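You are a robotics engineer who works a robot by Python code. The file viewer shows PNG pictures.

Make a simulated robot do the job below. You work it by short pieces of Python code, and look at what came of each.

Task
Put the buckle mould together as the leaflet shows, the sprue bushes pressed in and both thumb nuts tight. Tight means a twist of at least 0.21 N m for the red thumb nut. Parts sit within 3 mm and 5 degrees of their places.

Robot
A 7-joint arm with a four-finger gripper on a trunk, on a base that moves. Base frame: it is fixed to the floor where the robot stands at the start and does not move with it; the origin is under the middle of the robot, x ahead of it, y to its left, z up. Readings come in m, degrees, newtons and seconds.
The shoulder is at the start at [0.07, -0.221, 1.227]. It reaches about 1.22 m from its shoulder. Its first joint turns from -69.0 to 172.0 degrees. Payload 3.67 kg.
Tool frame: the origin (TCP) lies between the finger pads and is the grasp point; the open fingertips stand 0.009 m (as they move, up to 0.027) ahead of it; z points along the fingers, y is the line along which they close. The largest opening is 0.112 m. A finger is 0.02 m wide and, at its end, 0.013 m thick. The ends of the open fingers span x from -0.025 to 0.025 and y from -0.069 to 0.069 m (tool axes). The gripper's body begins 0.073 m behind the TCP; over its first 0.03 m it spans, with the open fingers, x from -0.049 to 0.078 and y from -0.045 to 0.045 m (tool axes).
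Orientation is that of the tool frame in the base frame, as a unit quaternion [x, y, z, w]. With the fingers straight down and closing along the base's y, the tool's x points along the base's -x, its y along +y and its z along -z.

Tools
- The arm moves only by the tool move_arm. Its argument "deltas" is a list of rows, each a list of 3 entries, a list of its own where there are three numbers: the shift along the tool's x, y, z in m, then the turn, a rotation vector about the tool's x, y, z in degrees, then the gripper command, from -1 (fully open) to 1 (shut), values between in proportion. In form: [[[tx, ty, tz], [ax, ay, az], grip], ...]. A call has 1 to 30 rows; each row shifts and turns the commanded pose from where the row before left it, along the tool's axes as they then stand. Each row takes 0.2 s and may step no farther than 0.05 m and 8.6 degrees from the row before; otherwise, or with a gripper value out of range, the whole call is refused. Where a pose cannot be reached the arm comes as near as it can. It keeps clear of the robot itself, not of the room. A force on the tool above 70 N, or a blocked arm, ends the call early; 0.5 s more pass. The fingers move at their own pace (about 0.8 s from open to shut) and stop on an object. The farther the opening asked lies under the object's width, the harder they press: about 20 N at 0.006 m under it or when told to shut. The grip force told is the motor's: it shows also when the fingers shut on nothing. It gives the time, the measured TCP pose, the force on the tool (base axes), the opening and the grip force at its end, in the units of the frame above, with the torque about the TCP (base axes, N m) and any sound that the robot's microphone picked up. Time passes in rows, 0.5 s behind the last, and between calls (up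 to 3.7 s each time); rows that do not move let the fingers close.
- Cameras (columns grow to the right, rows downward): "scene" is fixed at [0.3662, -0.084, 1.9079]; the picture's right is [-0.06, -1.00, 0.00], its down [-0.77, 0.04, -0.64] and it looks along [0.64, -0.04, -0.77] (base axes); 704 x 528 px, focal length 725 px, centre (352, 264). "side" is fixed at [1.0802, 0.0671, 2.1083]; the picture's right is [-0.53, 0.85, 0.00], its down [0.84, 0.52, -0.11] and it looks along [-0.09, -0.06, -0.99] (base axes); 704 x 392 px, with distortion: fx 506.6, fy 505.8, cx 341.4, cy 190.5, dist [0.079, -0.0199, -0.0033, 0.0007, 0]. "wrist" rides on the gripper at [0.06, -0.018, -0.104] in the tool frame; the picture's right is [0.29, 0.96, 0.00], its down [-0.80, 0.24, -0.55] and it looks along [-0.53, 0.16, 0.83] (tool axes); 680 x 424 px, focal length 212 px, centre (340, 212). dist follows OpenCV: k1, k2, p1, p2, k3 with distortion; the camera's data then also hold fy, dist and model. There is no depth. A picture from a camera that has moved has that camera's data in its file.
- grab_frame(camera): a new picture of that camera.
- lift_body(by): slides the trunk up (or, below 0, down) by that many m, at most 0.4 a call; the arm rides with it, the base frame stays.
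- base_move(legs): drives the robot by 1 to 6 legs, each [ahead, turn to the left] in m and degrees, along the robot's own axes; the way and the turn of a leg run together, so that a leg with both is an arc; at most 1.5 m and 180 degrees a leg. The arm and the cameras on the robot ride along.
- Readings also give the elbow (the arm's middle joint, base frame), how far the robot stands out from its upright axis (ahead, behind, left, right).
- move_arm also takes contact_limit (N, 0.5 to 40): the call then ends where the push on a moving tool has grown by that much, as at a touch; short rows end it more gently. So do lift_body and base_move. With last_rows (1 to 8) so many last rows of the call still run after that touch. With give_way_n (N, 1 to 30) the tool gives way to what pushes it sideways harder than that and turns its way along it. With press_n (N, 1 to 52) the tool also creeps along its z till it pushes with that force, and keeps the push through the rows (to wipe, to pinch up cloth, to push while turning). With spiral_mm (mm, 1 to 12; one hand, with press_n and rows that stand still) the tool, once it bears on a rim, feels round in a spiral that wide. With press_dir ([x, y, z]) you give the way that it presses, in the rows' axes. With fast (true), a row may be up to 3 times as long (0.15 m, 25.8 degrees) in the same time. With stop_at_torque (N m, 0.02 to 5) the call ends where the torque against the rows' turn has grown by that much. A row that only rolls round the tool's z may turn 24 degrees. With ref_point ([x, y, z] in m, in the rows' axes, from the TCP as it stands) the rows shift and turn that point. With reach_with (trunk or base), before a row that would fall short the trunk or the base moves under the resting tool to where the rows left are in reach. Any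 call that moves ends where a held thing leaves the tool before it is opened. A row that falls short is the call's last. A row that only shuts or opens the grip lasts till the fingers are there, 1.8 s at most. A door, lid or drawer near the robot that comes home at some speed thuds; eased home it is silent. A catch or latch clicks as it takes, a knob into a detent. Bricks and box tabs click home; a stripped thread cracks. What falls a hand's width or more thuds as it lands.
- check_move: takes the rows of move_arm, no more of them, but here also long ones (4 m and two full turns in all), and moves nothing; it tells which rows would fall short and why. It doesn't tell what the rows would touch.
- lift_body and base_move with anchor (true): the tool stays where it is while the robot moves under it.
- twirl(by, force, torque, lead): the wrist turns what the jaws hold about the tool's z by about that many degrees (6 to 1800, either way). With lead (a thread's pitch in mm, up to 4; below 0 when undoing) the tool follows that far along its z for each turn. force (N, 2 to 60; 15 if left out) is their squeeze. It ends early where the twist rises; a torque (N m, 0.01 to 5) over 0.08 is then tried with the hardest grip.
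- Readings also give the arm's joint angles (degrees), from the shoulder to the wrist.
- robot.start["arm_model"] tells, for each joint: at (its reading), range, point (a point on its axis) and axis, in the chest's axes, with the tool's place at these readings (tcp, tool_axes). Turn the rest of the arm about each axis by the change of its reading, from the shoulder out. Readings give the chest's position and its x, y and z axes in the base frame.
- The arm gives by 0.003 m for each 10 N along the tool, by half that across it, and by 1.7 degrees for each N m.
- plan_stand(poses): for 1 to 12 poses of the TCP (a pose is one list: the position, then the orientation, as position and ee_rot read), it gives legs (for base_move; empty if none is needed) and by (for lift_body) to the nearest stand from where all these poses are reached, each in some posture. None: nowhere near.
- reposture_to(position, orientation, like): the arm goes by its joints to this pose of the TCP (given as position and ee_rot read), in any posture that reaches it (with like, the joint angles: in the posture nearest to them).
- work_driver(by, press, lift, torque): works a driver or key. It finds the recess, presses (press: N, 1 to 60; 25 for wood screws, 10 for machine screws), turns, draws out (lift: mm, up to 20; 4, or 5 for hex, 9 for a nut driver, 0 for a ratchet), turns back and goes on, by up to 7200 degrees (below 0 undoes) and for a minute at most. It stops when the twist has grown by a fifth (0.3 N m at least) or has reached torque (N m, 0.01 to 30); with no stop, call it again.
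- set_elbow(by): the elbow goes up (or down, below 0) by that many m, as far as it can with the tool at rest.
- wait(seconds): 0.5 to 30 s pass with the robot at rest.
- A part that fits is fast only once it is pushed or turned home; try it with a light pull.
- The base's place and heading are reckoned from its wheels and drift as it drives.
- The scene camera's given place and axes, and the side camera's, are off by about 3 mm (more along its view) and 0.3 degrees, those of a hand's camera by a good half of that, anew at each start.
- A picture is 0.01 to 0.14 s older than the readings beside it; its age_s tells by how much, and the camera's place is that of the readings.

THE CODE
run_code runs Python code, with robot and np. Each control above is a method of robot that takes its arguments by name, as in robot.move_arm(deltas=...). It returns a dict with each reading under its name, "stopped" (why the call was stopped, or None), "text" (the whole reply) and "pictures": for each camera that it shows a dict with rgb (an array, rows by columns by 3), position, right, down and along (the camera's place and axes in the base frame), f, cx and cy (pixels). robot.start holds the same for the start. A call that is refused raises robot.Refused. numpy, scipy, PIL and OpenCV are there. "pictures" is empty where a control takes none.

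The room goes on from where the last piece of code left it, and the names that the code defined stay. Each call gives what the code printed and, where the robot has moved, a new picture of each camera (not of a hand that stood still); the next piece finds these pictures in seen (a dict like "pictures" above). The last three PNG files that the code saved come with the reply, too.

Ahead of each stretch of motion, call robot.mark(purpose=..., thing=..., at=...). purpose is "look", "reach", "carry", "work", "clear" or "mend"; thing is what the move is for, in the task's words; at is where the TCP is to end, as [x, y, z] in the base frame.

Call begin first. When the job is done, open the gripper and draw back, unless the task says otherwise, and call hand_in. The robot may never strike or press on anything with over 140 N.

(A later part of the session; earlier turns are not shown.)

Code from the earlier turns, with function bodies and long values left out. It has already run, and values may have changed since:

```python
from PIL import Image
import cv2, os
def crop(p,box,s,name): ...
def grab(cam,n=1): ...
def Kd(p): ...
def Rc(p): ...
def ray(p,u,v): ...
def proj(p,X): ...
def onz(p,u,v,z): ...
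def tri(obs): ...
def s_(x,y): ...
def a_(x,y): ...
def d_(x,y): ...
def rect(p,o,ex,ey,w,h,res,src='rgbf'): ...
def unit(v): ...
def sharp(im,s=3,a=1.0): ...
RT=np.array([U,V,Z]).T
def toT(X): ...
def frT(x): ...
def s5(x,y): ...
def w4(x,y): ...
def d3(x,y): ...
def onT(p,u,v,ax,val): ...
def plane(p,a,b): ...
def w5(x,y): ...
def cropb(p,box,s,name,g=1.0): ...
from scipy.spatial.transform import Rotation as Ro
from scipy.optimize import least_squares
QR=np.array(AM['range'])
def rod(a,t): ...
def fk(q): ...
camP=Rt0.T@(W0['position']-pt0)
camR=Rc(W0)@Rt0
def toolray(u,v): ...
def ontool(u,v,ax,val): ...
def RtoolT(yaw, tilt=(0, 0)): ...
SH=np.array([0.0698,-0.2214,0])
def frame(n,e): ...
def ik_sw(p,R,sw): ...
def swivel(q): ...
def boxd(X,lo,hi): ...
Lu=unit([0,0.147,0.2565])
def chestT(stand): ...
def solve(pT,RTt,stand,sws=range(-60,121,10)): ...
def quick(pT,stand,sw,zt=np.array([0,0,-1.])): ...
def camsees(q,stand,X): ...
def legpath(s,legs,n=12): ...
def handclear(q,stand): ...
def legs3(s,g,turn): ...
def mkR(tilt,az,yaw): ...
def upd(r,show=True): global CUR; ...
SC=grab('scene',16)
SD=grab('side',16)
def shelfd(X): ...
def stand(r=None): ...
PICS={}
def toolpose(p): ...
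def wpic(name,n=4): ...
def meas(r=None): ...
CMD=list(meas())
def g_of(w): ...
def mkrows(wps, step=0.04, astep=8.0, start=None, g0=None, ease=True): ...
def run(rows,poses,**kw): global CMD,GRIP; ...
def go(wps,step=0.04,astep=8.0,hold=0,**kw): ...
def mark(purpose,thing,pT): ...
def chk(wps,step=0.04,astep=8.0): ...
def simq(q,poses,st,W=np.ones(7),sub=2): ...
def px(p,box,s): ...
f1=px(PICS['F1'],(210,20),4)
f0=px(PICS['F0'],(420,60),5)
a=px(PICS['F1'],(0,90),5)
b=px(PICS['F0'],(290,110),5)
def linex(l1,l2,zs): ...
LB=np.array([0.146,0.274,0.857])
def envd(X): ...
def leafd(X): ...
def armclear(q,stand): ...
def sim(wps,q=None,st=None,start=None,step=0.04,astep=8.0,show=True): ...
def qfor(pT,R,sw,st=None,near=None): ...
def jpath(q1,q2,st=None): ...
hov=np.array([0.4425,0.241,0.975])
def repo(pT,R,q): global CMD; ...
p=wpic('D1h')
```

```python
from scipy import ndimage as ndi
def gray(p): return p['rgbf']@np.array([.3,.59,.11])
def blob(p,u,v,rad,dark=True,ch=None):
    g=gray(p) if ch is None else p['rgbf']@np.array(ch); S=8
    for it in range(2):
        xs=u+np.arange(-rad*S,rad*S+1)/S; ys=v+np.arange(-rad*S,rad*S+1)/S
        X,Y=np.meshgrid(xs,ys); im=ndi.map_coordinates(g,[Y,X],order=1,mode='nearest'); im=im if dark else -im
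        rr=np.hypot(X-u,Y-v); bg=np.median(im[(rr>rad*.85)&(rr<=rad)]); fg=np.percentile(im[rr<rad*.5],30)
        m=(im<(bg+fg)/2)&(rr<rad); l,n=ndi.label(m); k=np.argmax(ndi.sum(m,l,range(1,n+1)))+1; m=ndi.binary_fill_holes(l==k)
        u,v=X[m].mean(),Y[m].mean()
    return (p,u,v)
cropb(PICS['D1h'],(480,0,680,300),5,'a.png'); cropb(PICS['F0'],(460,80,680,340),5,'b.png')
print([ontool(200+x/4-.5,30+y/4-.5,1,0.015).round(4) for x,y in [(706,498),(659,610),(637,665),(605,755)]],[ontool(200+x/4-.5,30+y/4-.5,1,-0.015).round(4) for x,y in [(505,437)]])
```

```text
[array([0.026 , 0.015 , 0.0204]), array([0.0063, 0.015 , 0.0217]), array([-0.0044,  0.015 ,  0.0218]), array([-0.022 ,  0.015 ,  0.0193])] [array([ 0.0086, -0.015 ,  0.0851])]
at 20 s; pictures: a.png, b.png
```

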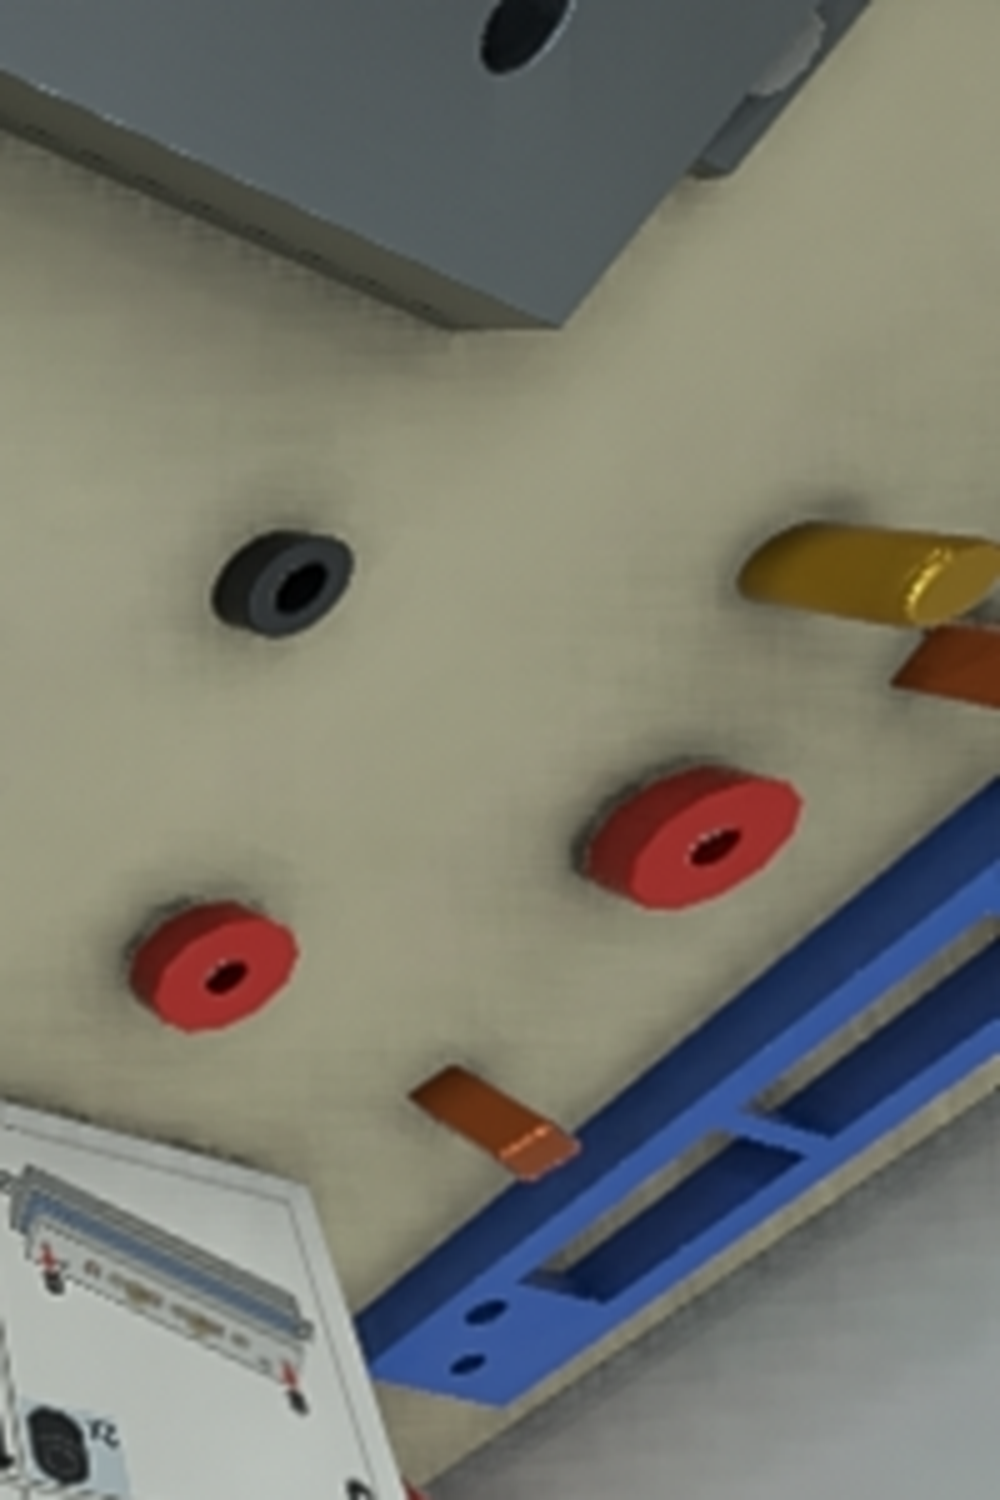

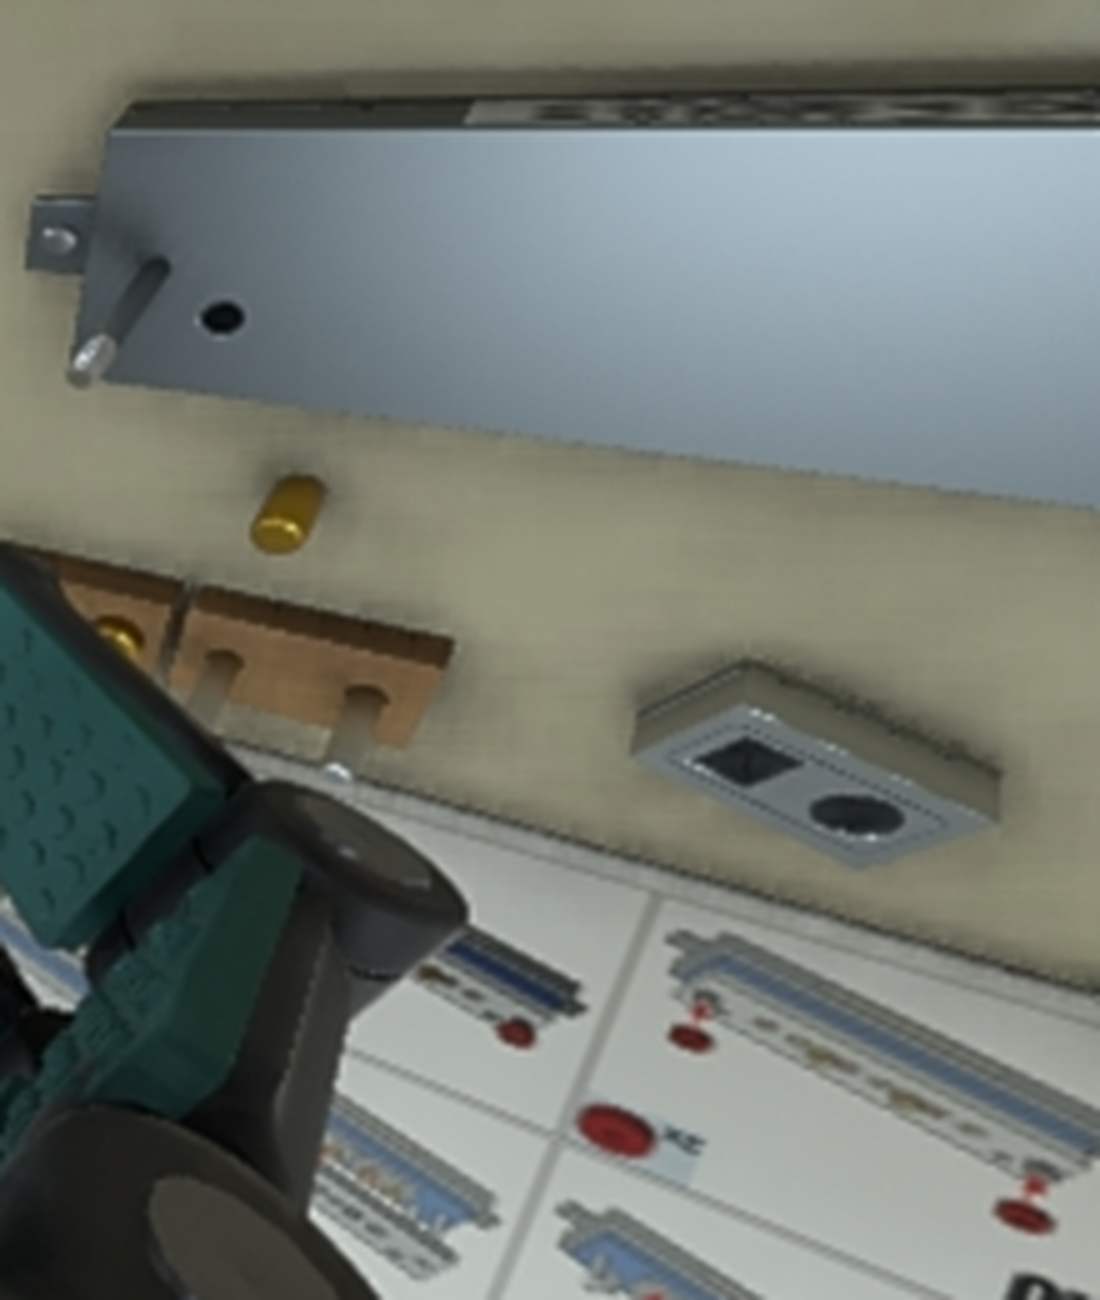

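```python
OBS={}
def add(name,*obs):
    for p,u,v in obs: OBS.setdefault(name,{})[id(p)]=(p,u,v)
d1=px(PICS['D1h'],(200,30),4); d2=px(PICS['D1h'],(480,0),5); f2=px(PICS['F0'],(460,80),5)
def sr(x,y): u,v=proj(SC,frT([x*0.0004,0.34-y*0.0004,0.886]))[0]; return (SC,u,v)
def dr(x,y): u,v=proj(SD,frT([x*0.0005,0.62-y*0.0005,0.886]))[0]; return (SD,u,v)
add('holeR',f1(289,321),blob(*f0(421,417),8),dr(1021,1066))
add('holeL',blob(*f1(866,509),7),d2(527,28),blob(*sr(762,647),6),dr(619,1065))
add('cFR',f1(183,70),f0(311,232),sr(1359,781),dr(1092,1172))
add('cFL',f1(1052,386),sr(669,779),dr(543,1172))
add('cBL',f1(920,604),d2(562,328),sr(668,585),dr(543,1016))
add('cBR',f1(161,369),sr(1358,588),dr(1093,1017))
add('cBLb',d2(450,330))
add('tab',f1(119,161),f0(234,299)); add('tab2',f1(113,250),f0(227,368))
add('hold',f1(447,689),f0(643,767),d1(657,353)); add('hold2',d1(606,516),f0(605,848),f1(430,768))
add('dow1',d1(573,468),f0(537,873),sr(1064,275),dr(901,787)); add('dow2',d1(374,409),sr(1166,279),dr(984,786))
add('bush1',blob(*d1(236,327),8),sr(1280,306),dr(1040,796)); add('bush2',blob(*d1(38,265),8),f1(109,661),sr(1380,306),dr(1120,797))
add('nut1',f1(1083,791),d2(715,846),sr(382,443),dr(309,903)); add('nut2',d2(225,977),sr(569,308),dr(458,793))
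add('sp1',d2(302,586),sr(685,490),dr(543,936)); add('sp2',f1(1209,493),sr(478,747),dr(378,1144))
add('bl1',blob(*f1(1435,649),6),sr(160,689),dr(131,1098)); add('bl2',blob(*f1(1369,680),6),sr(194,640),dr(158,1059))
add('bl3',f1(1061,1006),d2(486,1312),sr(187,140),dr(153,659)); add('bl4',f1(1062,1034),d2(467,1364),sr(151,94),dr(124,623))
add('i1a',d1(925,358),f2(762,705)); add('i1b',d1(1070,507),f2(999,818)); add('i1c',d1(965,598),f2(862,868)); add('i1d',d1(819,467),f2(630,750))
add('i1r',d1(981,518),f2(857,815),sr(841,329)); add('i1s',d1(912,452),f2(748,762),sr(901,352))
add('lf10',f1(563,1036),f2(616,1131)); add('lfn',f1(507,982),f2(516,1033)); add('lfn2',f1(366,916),d1(498,763)); add('lfn3',d1(1069,941),f2(690,1037))
add('core1',d1(487,12),f2(277,536),sr(1186,472),dr(962,931))
HE=np.zeros(6); CORR={}; PTS={}
def tp(p):
    # tool pose in table frame from the picture's camera data
    t,R=toolpose(p); return toT(t),RT.T@R
def camT(p,he=None,c=None):
    he=HE if he is None else he; c=CORR.get(id(p),np.zeros(6)) if c is None else c
    if 'rd' in p:
        t,R=tp(p); R=Ro.from_rotvec(c[3:]).as_matrix()@R; t=t+c[:3]
        return t+R@(camP+he[:3]),(camR@Ro.from_rotvec(he[3:]).as_matrix().T)@R.T
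    return toT(p['position'])+c[:3],Rc(p)@RT@Ro.from_rotvec(c[3:]).as_matrix().T
def prj(p,X,cam=None):
    o,R=cam or camT(p); Y=(np.atleast_2d(X)-o)@R.T
    if 'dist' in p: return cv2.projectPoints(Y,np.zeros(3),np.zeros(3),*Kd(p))[0][:,0]
    return Y[:,:2]/Y[:,2:]*p['f']+[p['cx'],p['cy']]
def rayT(p,u,v):
    o,R=camT(p); x=cv2.undistortPoints(np.array([[[u,v]]],float),*Kd(p))[0,0]; return o,unit(R.T@np.array([*x,1]))
def atz(p,u,v,z): o,w=rayT(p,u,v); return o+w*(z-o[2])/w[2]
def triT(obs):
    A=np.zeros((3,3));b=np.zeros(3)
    for p,u,v in obs: o,w=rayT(p,u,v);M=np.eye(3)-np.outer(w,w);A+=M;b+=M@o
    return np.linalg.solve(A,b)
def BA(show=True):
    global HE
    names=[n for n in OBS if len(OBS[n])>=2]; pics={}
    for n in names:
        for i,(p,u,v) in OBS[n].items(): pics.setdefault(i,[p,[],[]]); pics[i][1].append(names.index(n)); pics[i][2].append((u,v))
    ids=list(pics); X0=np.array([triT(OBS[n].values()) for n in names])
    def f(x,det=False):
        he=x[:6]; C=x[6:6+6*len(ids)].reshape(-1,6); X=x[6+6*len(ids):].reshape(-1,3); r=[he[:3]/0.002,he[3:]/np.radians(0.2)]; D={}
        for i,c in zip(ids,C):
            p,k,uv=pics[i]; e=prj(p,X[k],camT(p,he,c))-uv; D[i]=e
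            e=e.ravel()/0.35; r.append(np.sign(e)*np.sqrt(2*1.5**2*(np.sqrt(1+(e/1.5)**2)-1)))
            r+=[c[:3]/(np.array(p.get('sp',[0.0004]*3)) if 'rd' in p else 0.008),c[3:]/np.radians(np.array(p.get('sr',[0.06]*3)) if 'rd' in p else 0.7)]
        return D if det else np.concatenate(r)
    s=least_squares(f,np.r_[HE,np.concatenate([CORR.get(i,np.zeros(6)) for i in ids]),X0.ravel()],x_scale=1e-3)
    HE=s.x[:6]; cov=np.linalg.inv(s.jac.T@s.jac); sd=np.sqrt(np.diag(cov))
    for j,i in enumerate(ids): CORR[i]=s.x[6+6*j:12+6*j]
    for j,n in enumerate(names): PTS[n]=s.x[6+6*len(ids)+3*j:][:3]
    print('HE mm',(HE[:3]*1e3).round(2),np.degrees(HE[3:]).round(2),'sd',(sd[:3]*1e3).round(2),np.degrees(sd[3:6]).round(2))
    D=f(s.x,True); nm={id(p):k for k,p in PICS.items()}
    for i in ids:
        e=np.linalg.norm(D[i],axis=1); print(' ',nm.get(i,'fixed'),(CORR[i][:3]*1e3).round(1),np.degrees(CORR[i][3:]).round(2),'rms %.2f'%np.sqrt((e**2).mean()),[(names[k],round(x,1)) for k,x in zip(pics[i][1],e) if x>0.9])
    if show:
        for j,n in enumerate(names): print(n,PTS[n].round(4),end='; ')
BA()
```

```text
HE mm [-0.31 -0.44  2.05] [ 0.02 -0.16 -0.16] sd [1.63 1.32 1.24] [0.13 0.13 0.11]
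  F1 [-0.3  0.4 -0.1] [ 0.01 -0.03  0.06] rms 0.29 []
  F0 [ 0.1 -0.1 -0. ] [-0.01 -0.01 -0.01] rms 6.76 [('i1a', np.float64(2.5)), ('lfn3', np.float64(27.7))]
  fixed [-2.8  1.4  7.4] [0.11 0.11 0.17] rms 0.24 []
  D1h [ 0.2 -0.3  0.1] [ 0.01  0.04 -0.04] rms 0.31 []
  fixed [5.2 9.5 8.7] [-0.16 -0.4   0.15] rms 0.39 [('dow2', np.float64(1.3))]
holeR [0.5104 0.0928 0.8705]; holeL [0.3052 0.093  0.8708]; cFR [0.5479 0.0396 0.8689]; cFL [0.2679 0.0388 0.8708]; cBL [0.2677 0.1183 0.8705]; cBR [0.5481 0.1184 0.8705]; tab [0.5703 0.0673 0.8532]; tab2 [0.5713 0.0919 0.8515]; hold [0.4289 0.2091 0.866 ]; hold2 [0.4275 0.2494 0.8654]; dow1 [0.443  0.2291 0.9047]; dow2 [0.4836 0.2295 0.9041]; bush1 [0.5184 0.2294 0.8774]; bush2 [0.5589 0.2296 0.8767]; nut1 [0.1483 0.1764 0.8656]; nut2 [0.2242 0.2324 0.8655]; sp1 [0.2684 0.1604 0.8604]; sp2 [0.1842 0.0534 0.8607]; bl1 [0.0571 0.0768 0.8642]; bl2 [0.0711 0.0963 0.8647]; bl3 [0.0677 0.3008 0.8643]; bl4 [0.0528 0.3198 0.864 ]; i1a [0.3679 0.1922 0.8658]; i1b [0.3193 0.2116 0.8718]; i1c [0.33   0.2412 0.8713]; i1d [0.3824 0.2213 0.8696]; i1r [0.3392 0.2206 0.8731]; i1s [0.3627 0.2116 0.8719]; lf10 [0.3428 0.3287 0.9271]; lfn [0.3715 0.3192 0.9118]; lfn2 [0.439  0.3055 0.9042]; lfn3 [0.3466 0.2602 0.9779]; core1 [0.48   0.1628 0.8758];
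at 20 s; pictures: none, as the robot has not moved
```

```python
del OBS['lfn3'],OBS['i1a']; BA(False)
print({k:PTS[k].round(4) for k in ('dow1','dow2','holeL','holeR','cBL','hold')})
t=PTS['dow1'].copy(); tgt=np.array([t[0],t[1]+0.016,t[2]-0.014+0.026])
mark('reach','dowel pin',tgt)
rows,poses=mkrows([(tgt,RtoolT(270),g_of(0.024))],step=0.025); 
r=run(rows,poses); p=wpic('D1g'); cropb(p,(240,60,460,260),5,'a.png')
```

```text
HE mm [-0.13 -0.2   1.98] [ 0.01 -0.15 -0.18] sd [1.63 1.32 1.24] [0.13 0.13 0.11]
  F1 [-0.3  0.4 -0.1] [ 0.01 -0.03  0.05] rms 0.28 []
  F0 [ 0.1 -0.1 -0. ] [-0.01 -0.   -0.01] rms 0.28 []
  fixed [-3.1  1.   7.7] [0.11 0.11 0.19] rms 0.23 []
  D1h [ 0.2 -0.3  0.1] [ 0.01  0.04 -0.04] rms 0.26 []
  fixed [5.5 9.5 9.1] [-0.18 -0.38  0.16] rms 0.39 [('dow2', np.float64(1.3))]
{'dow1': array([0.4426, 0.2291, 0.9044]), 'dow2': array([0.4834, 0.2294, 0.9041]), 'holeL': array([0.3049, 0.0927, 0.8709]), 'holeR': array([0.51  , 0.0926, 0.8704]), 'cBL': array([0.2673, 0.118 , 0.8706]), 'hold': array([0.4285, 0.209 , 0.8657])}
t 21.5 stop None pos [ 0.9953 -0.2911  0.9158] F [-0.1, -0.1, 0.3] T [0.01, 0.02, -0.04] w 0.0236 0.1 q [130.9, 11.7, -15.3, 99.8, 8.6, -30.5, 16.8] sw -4
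   T [0.4438 0.2469 0.9158] err mm [ 1.2  1.8 -0.6] deg [-0.11  0.2   0.02] FT [0.1 0.  0.3] elbow [ 0.531 -0.015  1.533] chestz 1.2279 ["joints allow a turn about the tool's z of: [200.0, -240.0]"]
at 22 s; pictures: scene, wrist, side, a.png
```

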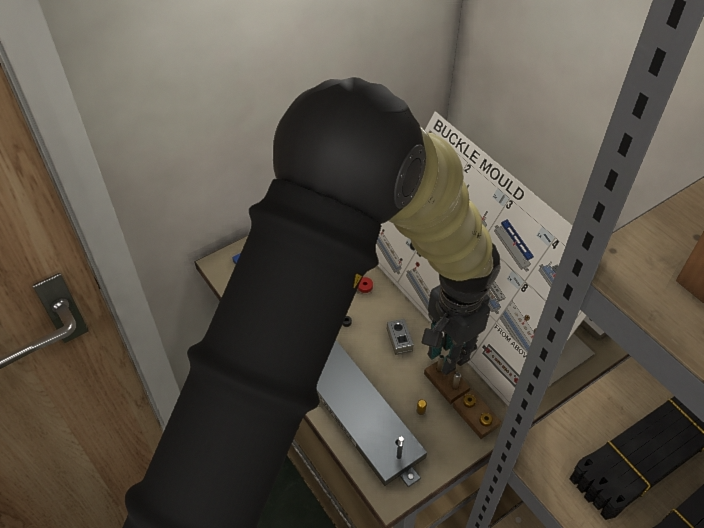

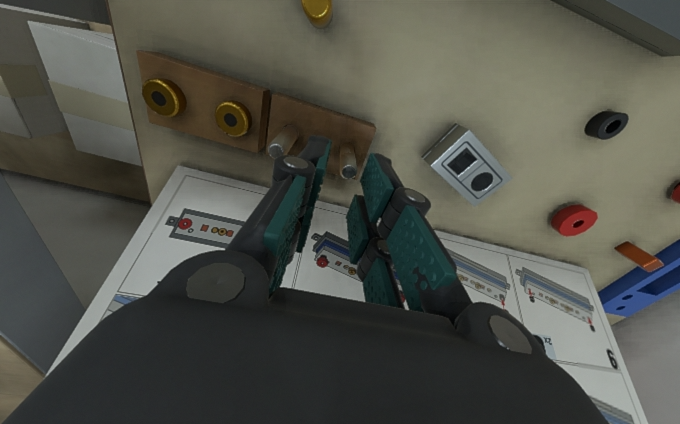

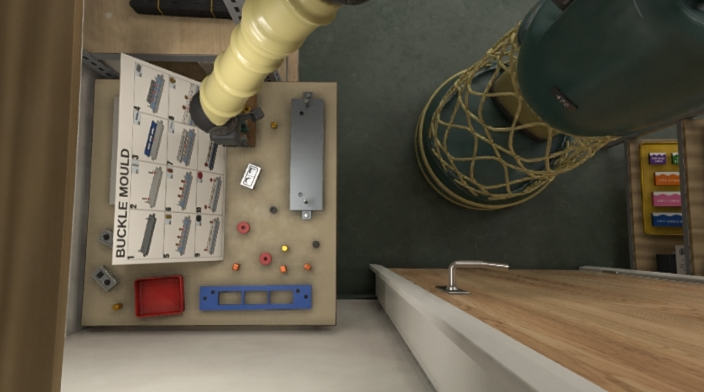

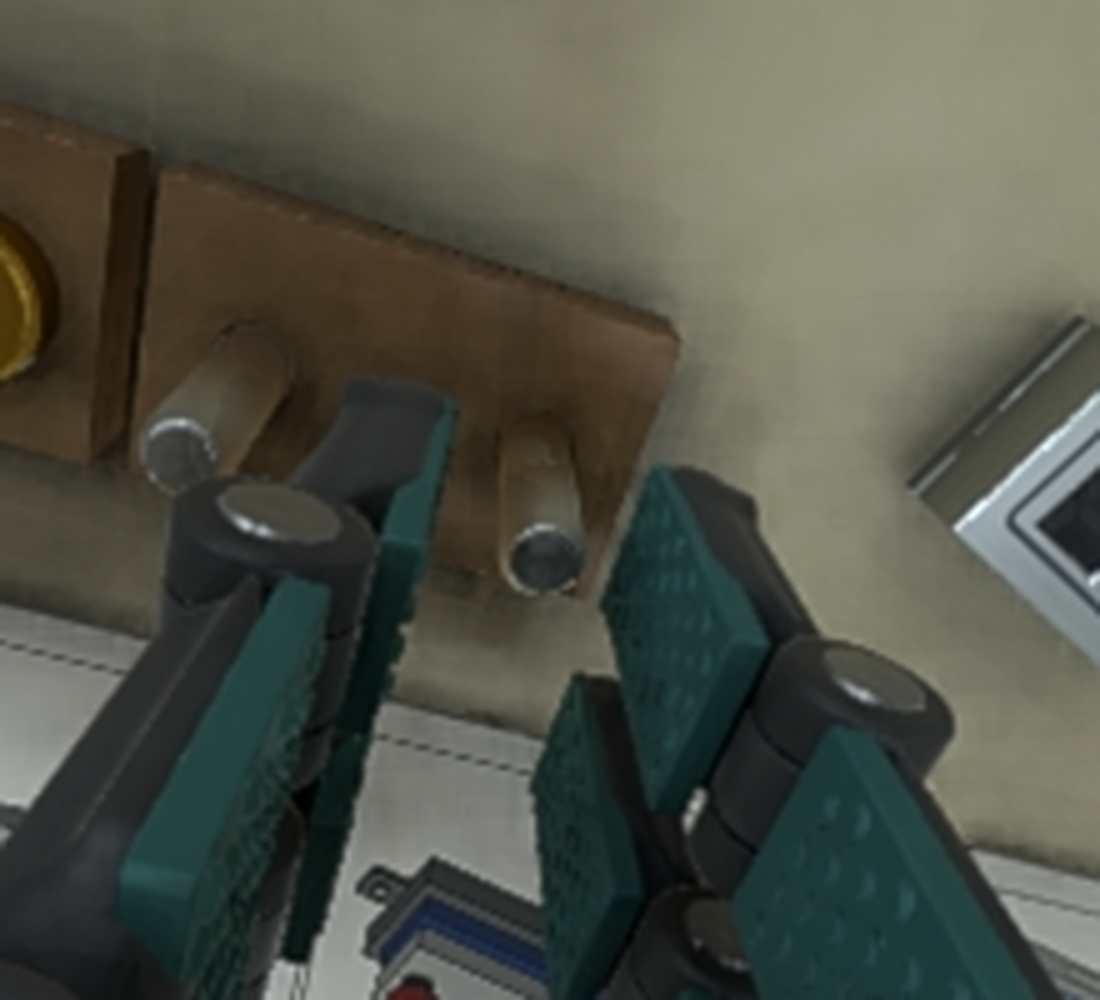

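```python
def ontool(u,v,ax,val):
    o=camP+HE[:3]; w=(camR@Ro.from_rotvec(HE[3:]).as_matrix().T).T@np.array([(u-340)/212.4,(v-212)/212.4,1]); return o+w*(val-o[ax])/w[ax]
def intool(p,X):
    t,R=tp(p); c=CORR.get(id(p),np.zeros(6)); R=Ro.from_rotvec(c[3:]).as_matrix()@R; return (np.array(X)-t-c[:3])@R
p=PICS['D1g']; g=px(p,(240,60),5)
add('dow1',g(545,558)); add('dow2',g(180,455)); add('hold',g(681,340)); add('hold2',g(583,601)); add('i1d',g(955,528))
add('bush1',blob(p,230,119,8)); add('bush2',blob(p,160,98,9)); add('nut2',blob(p,579,222,5,ch=[1,0,0])); add('sp1',blob(p,613,126,6)); add('i1r',blob(p,482,181,13))
BA(False)
print('dowel in tool',intool(p,PTS['dow1']),PTS['dow1'])
for z in (0.022,0.024,0.026): print(z,[ontool(*g(*xy)[1:],2,z).round(4) for xy in [(660,467),(455,403),(601,603),(578,677),(532,778)]])
print(CUR['chest position'],CUR['robot x, y, heading'],tp(p)[0],meas()[0])
r=robot.grab_frame(camera='wrist'); print(r['text'])
```

```text
HE mm [-0.01 -0.04  1.89] [ 0.02 -0.17 -0.15] sd [1.63 1.31 1.24] [0.11 0.12 0.11]
  F1 [-0.3  0.4 -0.1] [ 0.01 -0.02  0.04] rms 0.30 []
  F0 [ 0.1 -0.1 -0. ] [-0.01 -0.   -0.01] rms 0.35 []
  fixed [-2.7  1.5  6.3] [0.09 0.11 0.15] rms 0.25 []
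  D1h [ 0.3 -0.5  0.3] [ 0.    0.04 -0.05] rms 0.31 []
  fixed [4.3 9.8 8. ] [-0.18 -0.39  0.13] rms 0.42 [('dow2', np.float64(1.4))]
  D1g [-0.1  0.1 -0.3] [ 0.01 -0.01  0.02] rms 0.31 []
dowel in tool [0.0152 0.0009 0.0109] [0.4425 0.2289 0.9051]
0.022 [array([0.0256, 0.0122, 0.022 ]), array([ 0.0258, -0.013 ,  0.022 ]), array([0.007 , 0.0114, 0.022 ]), array([-0.004 ,  0.0122,  0.022 ]), array([-0.0214,  0.0113,  0.022 ])]
0.024 [array([0.0251, 0.0126, 0.024 ]), array([ 0.0252, -0.0129,  0.024 ]), array([0.0062, 0.0119, 0.024 ]), array([-0.0051,  0.0126,  0.024 ]), array([-0.0227,  0.0117,  0.024 ])]
0.026 [array([0.0245, 0.0131, 0.026 ]), array([ 0.0247, -0.0129,  0.026 ]), array([0.0053, 0.0124, 0.026 ]), array([-0.0061,  0.0131,  0.026 ]), array([-0.024 ,  0.0122,  0.026 ])]
[0.4119, 0.3354, 1.2279] [0.4137, 0.334, -15.3] [0.4435 0.244  0.9162] [0.4438 0.2469 0.9158]
taken
at 22 s; pictures: none, as the robot has not moved
```

```python
def grip(g,shift=(0,0,0),n=1):
    p=CMD[0]+CMD[1]@np.array(shift); rows=[[list(map(float,shift)),[0,0,0],float(g)]]+[[[0,0,0],[0,0,0],float(g)]]*n
    return run(rows,[(p,CMD[1])])
r=grip(1,(0,0.0008,0)); 
p=wpic('D1c'); cropb(p,(280,90,420,230),7,'a.png'); print(tp(p)[0],CMD[0])
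```

```text
t 22.5 stop None pos [ 0.9957 -0.2894  0.9143] F [-1.0, -0.8, 0.4] T [-0.05, -0.01, -0.04] w 0.0102 19.7 q [130.9, 11.7, -15.3, 99.8, 8.6, -30.5, 16.9] sw -4
   T [0.4426 0.2456 0.9143] err mm [ 0.8  0.6 -2.1] deg [-0.21  0.14  0.02] FT [1.3 0.2 0.4] elbow [ 0.53  -0.014  1.533] chestz 1.2279 ["joints allow a turn about the tool's z of: [200.0, -240.0]"]
[0.443  0.2437 0.9156] [0.4418 0.2451 0.9164]
at 23 s; pictures: scene, wrist, side, a.png
```

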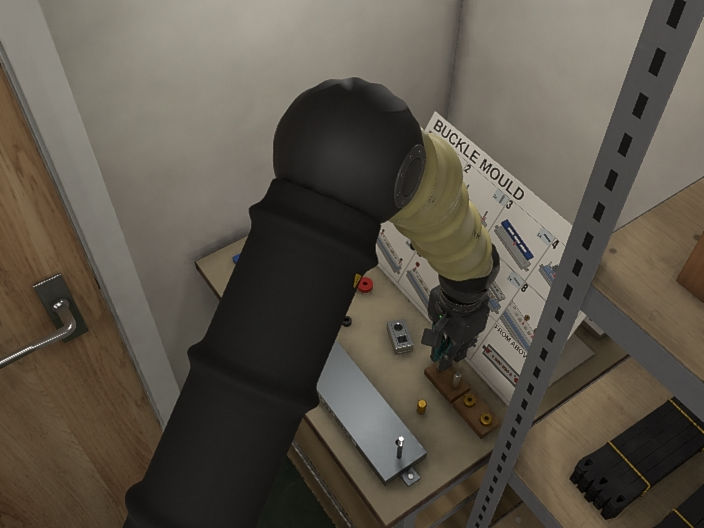

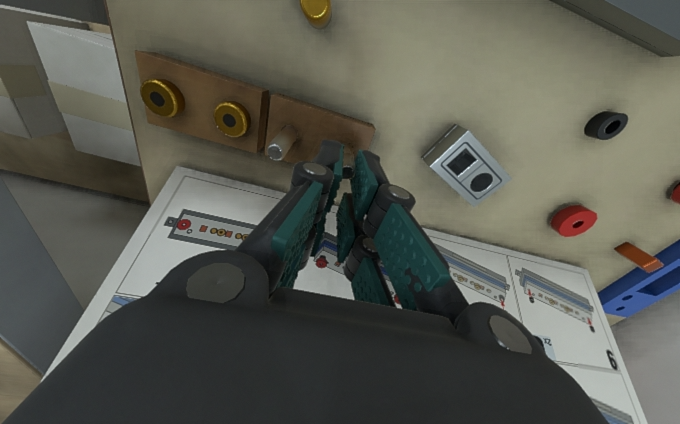

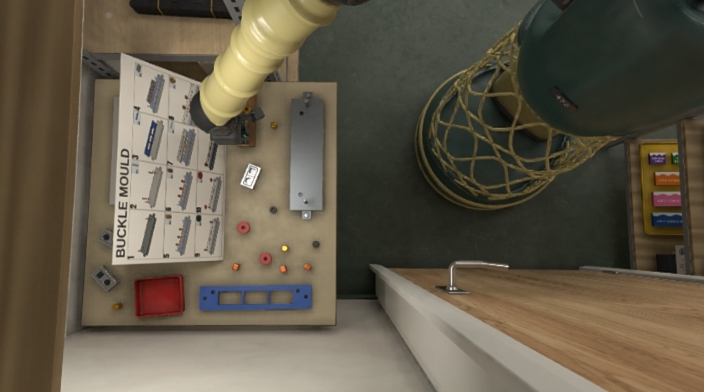

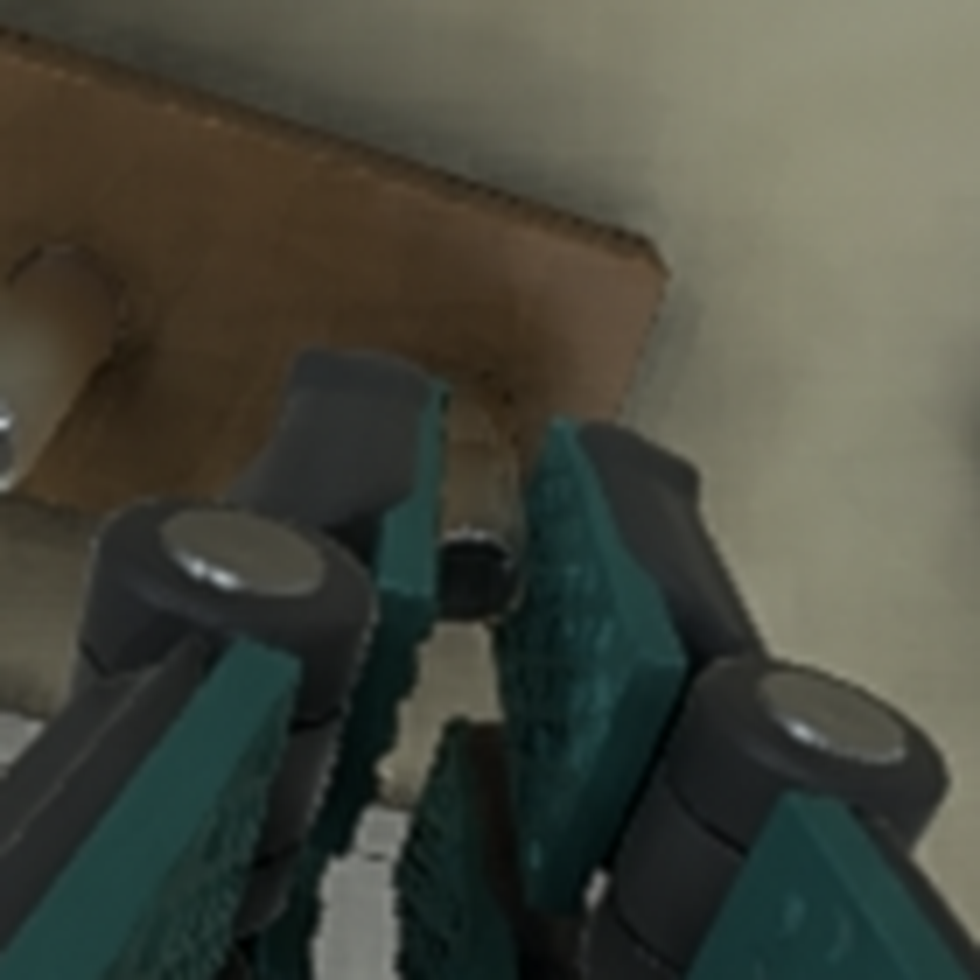

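```python
def tcp_for(X,R,h): return np.array(X)-R@np.array(h)
hD=np.array([0.0152,0,0.065]); R=RtoolT(235)
hv=tcp_for(PTS['holeL']+[0,0,0.010],R,hD)
wps=[(CMD[0]+[0,0,0.035],),(CMD[0]+[-0.02,-0.02,0.065],RtoolT(265)),(hv+[0.012,0.012,0.035],R),(hv,R)]
sim(wps); mark('carry','dowel pin',hv)
r=go(wps,step=0.03); p=wpic('D1p'); cropb(p,(260,50,420,210),7,'a.png'); print(tp(p)[0],CMD[0])
```

```text
sim n=8 arm 88 rack hand 32 leaf lim 14 sw -15 [135.  -9. -12. 108.  29. -31.  50.]
t 25.0 stop None pos [ 1.0321 -0.1009  0.9461] F [0.5, -0.6, 0.1] T [-0.01, 0.05, 0.02] w 0.0102 19.9 q [134.6, -8.8, -11.5, 108.3, 29.0, -30.8, 50.5] sw -14
   T [0.3126 0.1043 0.9461] err mm [-1.1 -0.9 -0.4] deg [0.   0.   0.09] FT [-0.1  0.8  0.1] elbow [ 0.402 -0.152  1.563] chestz 1.2285 ["joints allow a turn about the tool's z of: [40.0, -300.0]"]
[0.3125 0.1031 0.9469] [0.3137 0.1052 0.9465]
at 25 s; pictures: scene, wrist, side, a.png
```

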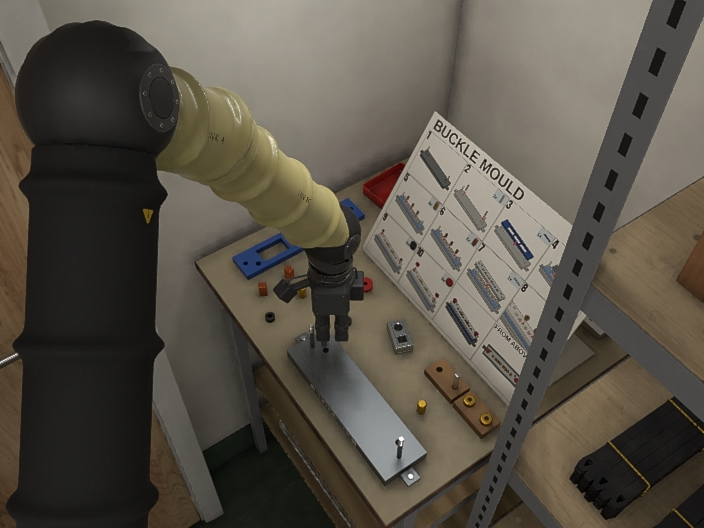

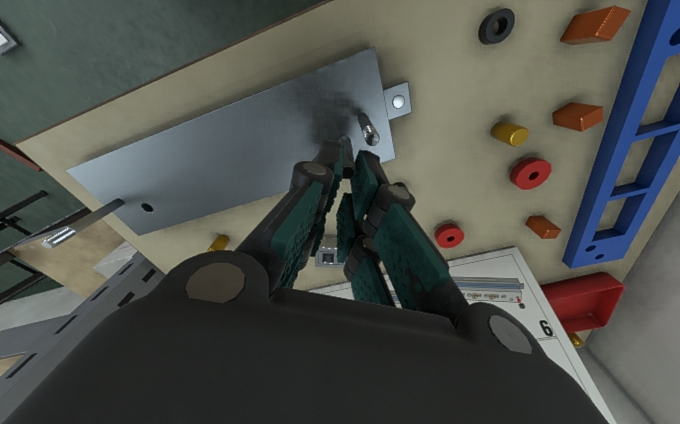

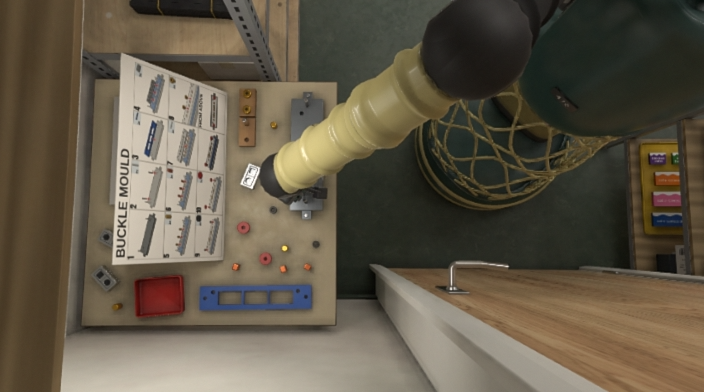

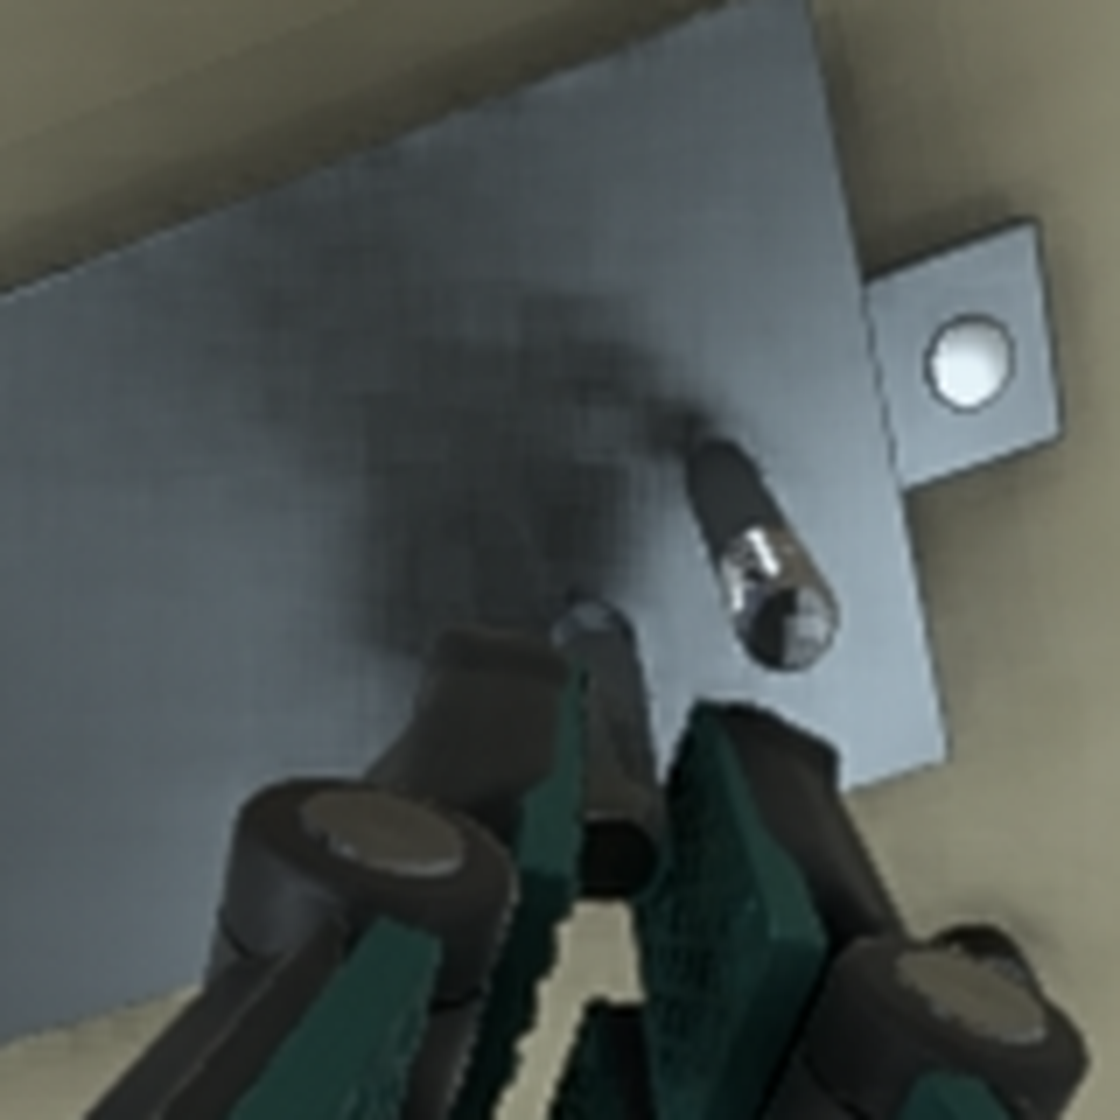

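```python
def edgepts(p,uv,nrm,w=3.0,sign=0,ch=None,minm=2.0):
    im=p['rgbf']; ts=np.arange(-w,w+.01,0.125); out=[];idx=[]
    for i,(c,n) in enumerate(zip(uv,nrm)):
        t=np.array([-n[1],n[0]]); P=c+ts[:,None,None]*n+np.array([-1,-.5,0,.5,1])[None,:,None]*t
        if P[...,0].min()<1 or P[...,1].min()<1 or P[...,0].max()>im.shape[1]-2 or P[...,1].max()>im.shape[0]-2: continue
        pr=np.stack([ndi.map_coordinates(im[...,k],[P[...,1],P[...,0]],order=1).mean(1) for k in range(3)],1)
        d=ndi.gaussian_filter1d(pr,4,axis=0,order=1,mode='nearest')*8
        m=np.linalg.norm(d,axis=1) if ch is None else (d@np.array(ch)*sign if sign else np.abs(d@np.array(ch)))
        k=np.argmax(m)
        if 2<k<len(ts)-3 and m[k]>minm:
            s=slice(max(k-6,0),k+7); ww=np.maximum(m[s]-0.6*m[k],0); out.append(c+n*(ts[s]@ww)/ww.sum()); idx.append(i)
    return np.array(out).reshape(-1,2),np.array(idx,int)
def fitline(p,A,B,t0=0.05,t1=0.95,w=3,n=40,**kw):
    a,b=prj(p,[A,B]); t=unit(b-a); nr=np.array([-t[1],t[0]]); uv=a+np.linspace(t0,t1,n)[:,None]*(b-a)
    e,_=edgepts(p,uv,[nr]*n,w,**kw)
    if len(e)<4: return None
    s=(e-a)@t; d=(e-a)@nr; best=None
    for i in range(len(e)):
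        for j in range(i+3,len(e),2):
            k=(d[j]-d[i])/(s[j]-s[i]); inl=np.abs(d-d[i]-k*(s-s[i]))<0.35
            if best is None or inl.sum()>best.sum(): best=inl
    k,c=np.polyfit(s[best],d[best],1); A2=a+c*nr; B2=A2+100*(t+k*nr); return np.cross([*A2,1],[*B2,1]),best.sum()
def cornerfit(p,C,A,B,L=0.04,**kw):
    C=np.array(C); l1=fitline(p,C,C+unit(A-C)*min(L,np.linalg.norm(A-C)),**kw); l2=fitline(p,C,C+unit(B-C)*min(L,np.linalg.norm(B-C)),**kw)
    if l1 is None or l2 is None or min(l1[1],l2[1])<16: return None
    x=np.cross(l1[0],l2[0]); return (p,x[0]/x[2],x[1]/x[2])
def visible(p,X):
    u,v=prj(p,X)[0]; o,R=camT(p); return ((np.array(X)-o)@R[2]>0) and 3<u<p['rgb'].shape[1]-4 and 3<v<p['rgb'].shape[0]-4
def basecorners(p,which=('cFL','cFR','cBR','cBL'),**kw):
    o=['cFL','cFR','cBR','cBL']
    for n in which:
        i=o.index(n)
        if not visible(p,PTS[n]): continue
        c=cornerfit(p,PTS[n],PTS[o[i-1]],PTS[o[(i+1)%4]],**kw)
        if c: add(n,c); print(n,np.round(c[1:],2),(np.array(c[1:])-prj(p,PTS[n])[0]).round(2),end='; ')
def addblobs(p,**kw):
    for n,rad in kw.items():
        u,v=prj(p,PTS[n])[0]; b=blob(p,u,v,rad,ch=[1,0,0] if n.startswith('nut') else None); add(n,b); print(n,np.round(b[1:],2),(np.array(b[1:])-[u,v]).round(2),end='; ')
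def overlay(p,box,s,name,curves=(),pts=(),g=1.0):
    im=np.clip(p['rgbf']*g,0,255).astype(np.uint8); im=np.array(Image.fromarray(im).crop(box).resize((int((box[2]-box[0])*s),int((box[3]-box[1])*s)),Image.BICUBIC))
    cols=[(255,0,0),(0,255,0),(255,255,0),(0,255,255),(255,0,255)]
    for i,c in enumerate(curves):
        uv=(prj(p,c)-box[:2]+.5)*s; cv2.polylines(im,[np.round(uv*16).astype(np.int32)],False,cols[i%5],1,cv2.LINE_AA,4)
    for X in pts:
        uv=(prj(p,X)[0]-box[:2]+.5)*s; cv2.drawMarker(im,tuple(int(round(x)) for x in uv),(255,0,255),cv2.MARKER_CROSS,9,1)
    Image.fromarray(im).save(name)
def circ(C,r,n=48): a=np.linspace(0,2*np.pi,n+1); return np.array(C)+r*np.c_[np.cos(a),np.sin(a),0*a]
def tcor(p):
    t,R=tp(p); c=CORR.get(id(p),np.zeros(6)); return t+c[:3],Ro.from_rotvec(c[3:]).as_matrix()@R
def fromtool(p,x): t,R=tcor(p); return np.array(x)@R.T+t
p=PICS['D1p']
basecorners(PICS['F1']); basecorners(p,('cFL','cFR','cBR')); add('cBL',px(p,(260,50),7)(947,760)); addblobs(p,holeR=8,nut1=6,nut2=5,sp2=8,bl3=6)
BA(False)
print('hole in tool',intool(p,PTS['holeL']),PTS['holeL'],tcor(p)[0])
overlay(p,(315,110,395,190),13,'a.png',[circ(PTS['holeL'],0.0052),fromtool(p,circ([0.0152,0,0.011],0.005)),fromtool(p,circ([0.0152,0,0.061],0.005))],g=1.6)
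```

```text
cFL [472.7  116.58] [0.3  0.64]; cFR [254.79  35.99] [-0.36 -1.13]; cBR [249.57 112.28] [-0.34  0.71]; cBL [439.63 171.47] [-0.06  1.15]; cFL [373.64  46.63] [-0.29  0.87]; cFR [ 65.75 169.93] [-2.47  1.12]; cBR [138.02 235.63] [0.23 0.97]; holeR [146.8  207.13] [-0.08  0.51]; nut1 [533.2  175.34] [0.45 0.27]; nut2 [450.09 238.43] [0.53 0.14]; sp2 [501.8  24.8] [ 2.63 -0.05]; bl3 [590.16 248.01] [ 0.34 -0.55]; HE mm [-0.11 -0.23  2.06] [-0.04 -0.16 -0.11] sd [0.93 0.94 1.02] [0.09 0.11 0.1 ]
  F1 [-0.2  0.4 -0. ] [ 0.01 -0.02  0.06] rms 0.45 [('cBL', np.float64(0.9)), ('hold', np.float64(0.9)), ('sp2', np.float64(1.0))]
  F0 [ 0.1 -0.1 -0.1] [-0.02 -0.02 -0.01] rms 0.35 []
  fixed [-1.9  2.9  7.2] [0.04 0.16 0.11] rms 0.27 []
  D1p [ 0.  -0.1 -0.1] [ 0.02  0.01 -0.03] rms 0.19 []
  D1h [ 0.3 -0.4  0.4] [-0.01  0.04 -0.05] rms 0.32 []
  fixed [ 5.1 12.5  7.7] [-0.31 -0.31  0.1 ] rms 0.44 [('dow2', np.float64(1.4))]
  D1g [-0.2  0.1 -0.2] [ 0.01 -0.01  0.02] rms 0.31 []
hole in tool [0.0123 0.0006 0.0752] [0.3049 0.093  0.8716] [0.3125 0.103  0.9468]
at 25 s; pictures: a.png
```

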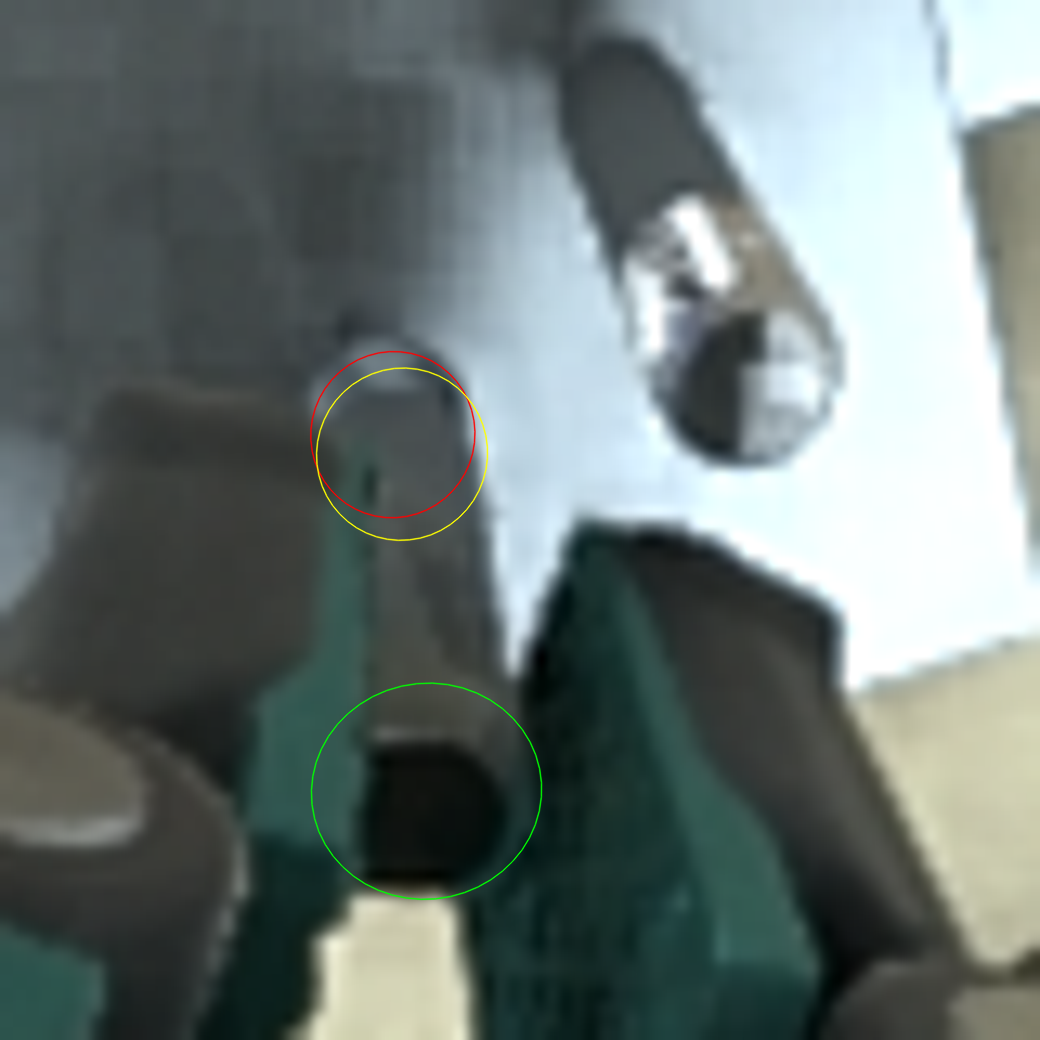

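```python
def tl(d): return CMD[0]+CMD[1]@np.array(d,float)
a=tl([-0.0022,0.0005,0.008]); b=tl([-0.0022,0.0005,0.034])
mark('carry','dowel pin',b)
r=go([(a,),(b,)],step=0.008,contact_limit=5); p=wpic('D1i'); print(tp(p)[0],intool(p,PTS['holeL']))
overlay(p,(315,110,395,190),12,'a.png',[circ(PTS['holeL'],0.0052)],g=1.6)
```

```text
t 27.1 stop stopped in row 6: the force on the tool changed by as much as was asked; the commanded pose now lies on the row's line, as far along as the tool got pos [ 1.0326 -0.1044  0.9173] F [-1.6, 0.9, 1.1] T [0.07, 0.03, 0.07] w 0.0102 19.8 q [131.9, -7.8, -11.1, 107.6, 29.3, -28.5, 49.9] sw -14
   T [0.314  0.1075 0.9173] err mm [-0.6  0.2  4.8] deg [-0.14  0.09  0.09] FT [ 0.9 -1.6  1.1] elbow [ 0.4   -0.139  1.544] chestz 1.2285 ["joints allow a turn about the tool's z of: [60.0, -300.0]", "stopped in row 6: the force on the tool changed by as much as was asked; the commanded pose now lies on the row's line, as far along as the tool got"]
[0.3152 0.1059 0.9168] [0.0163 0.0012 0.0452]
at 27 s; pictures: scene, wrist, side, a.png
```

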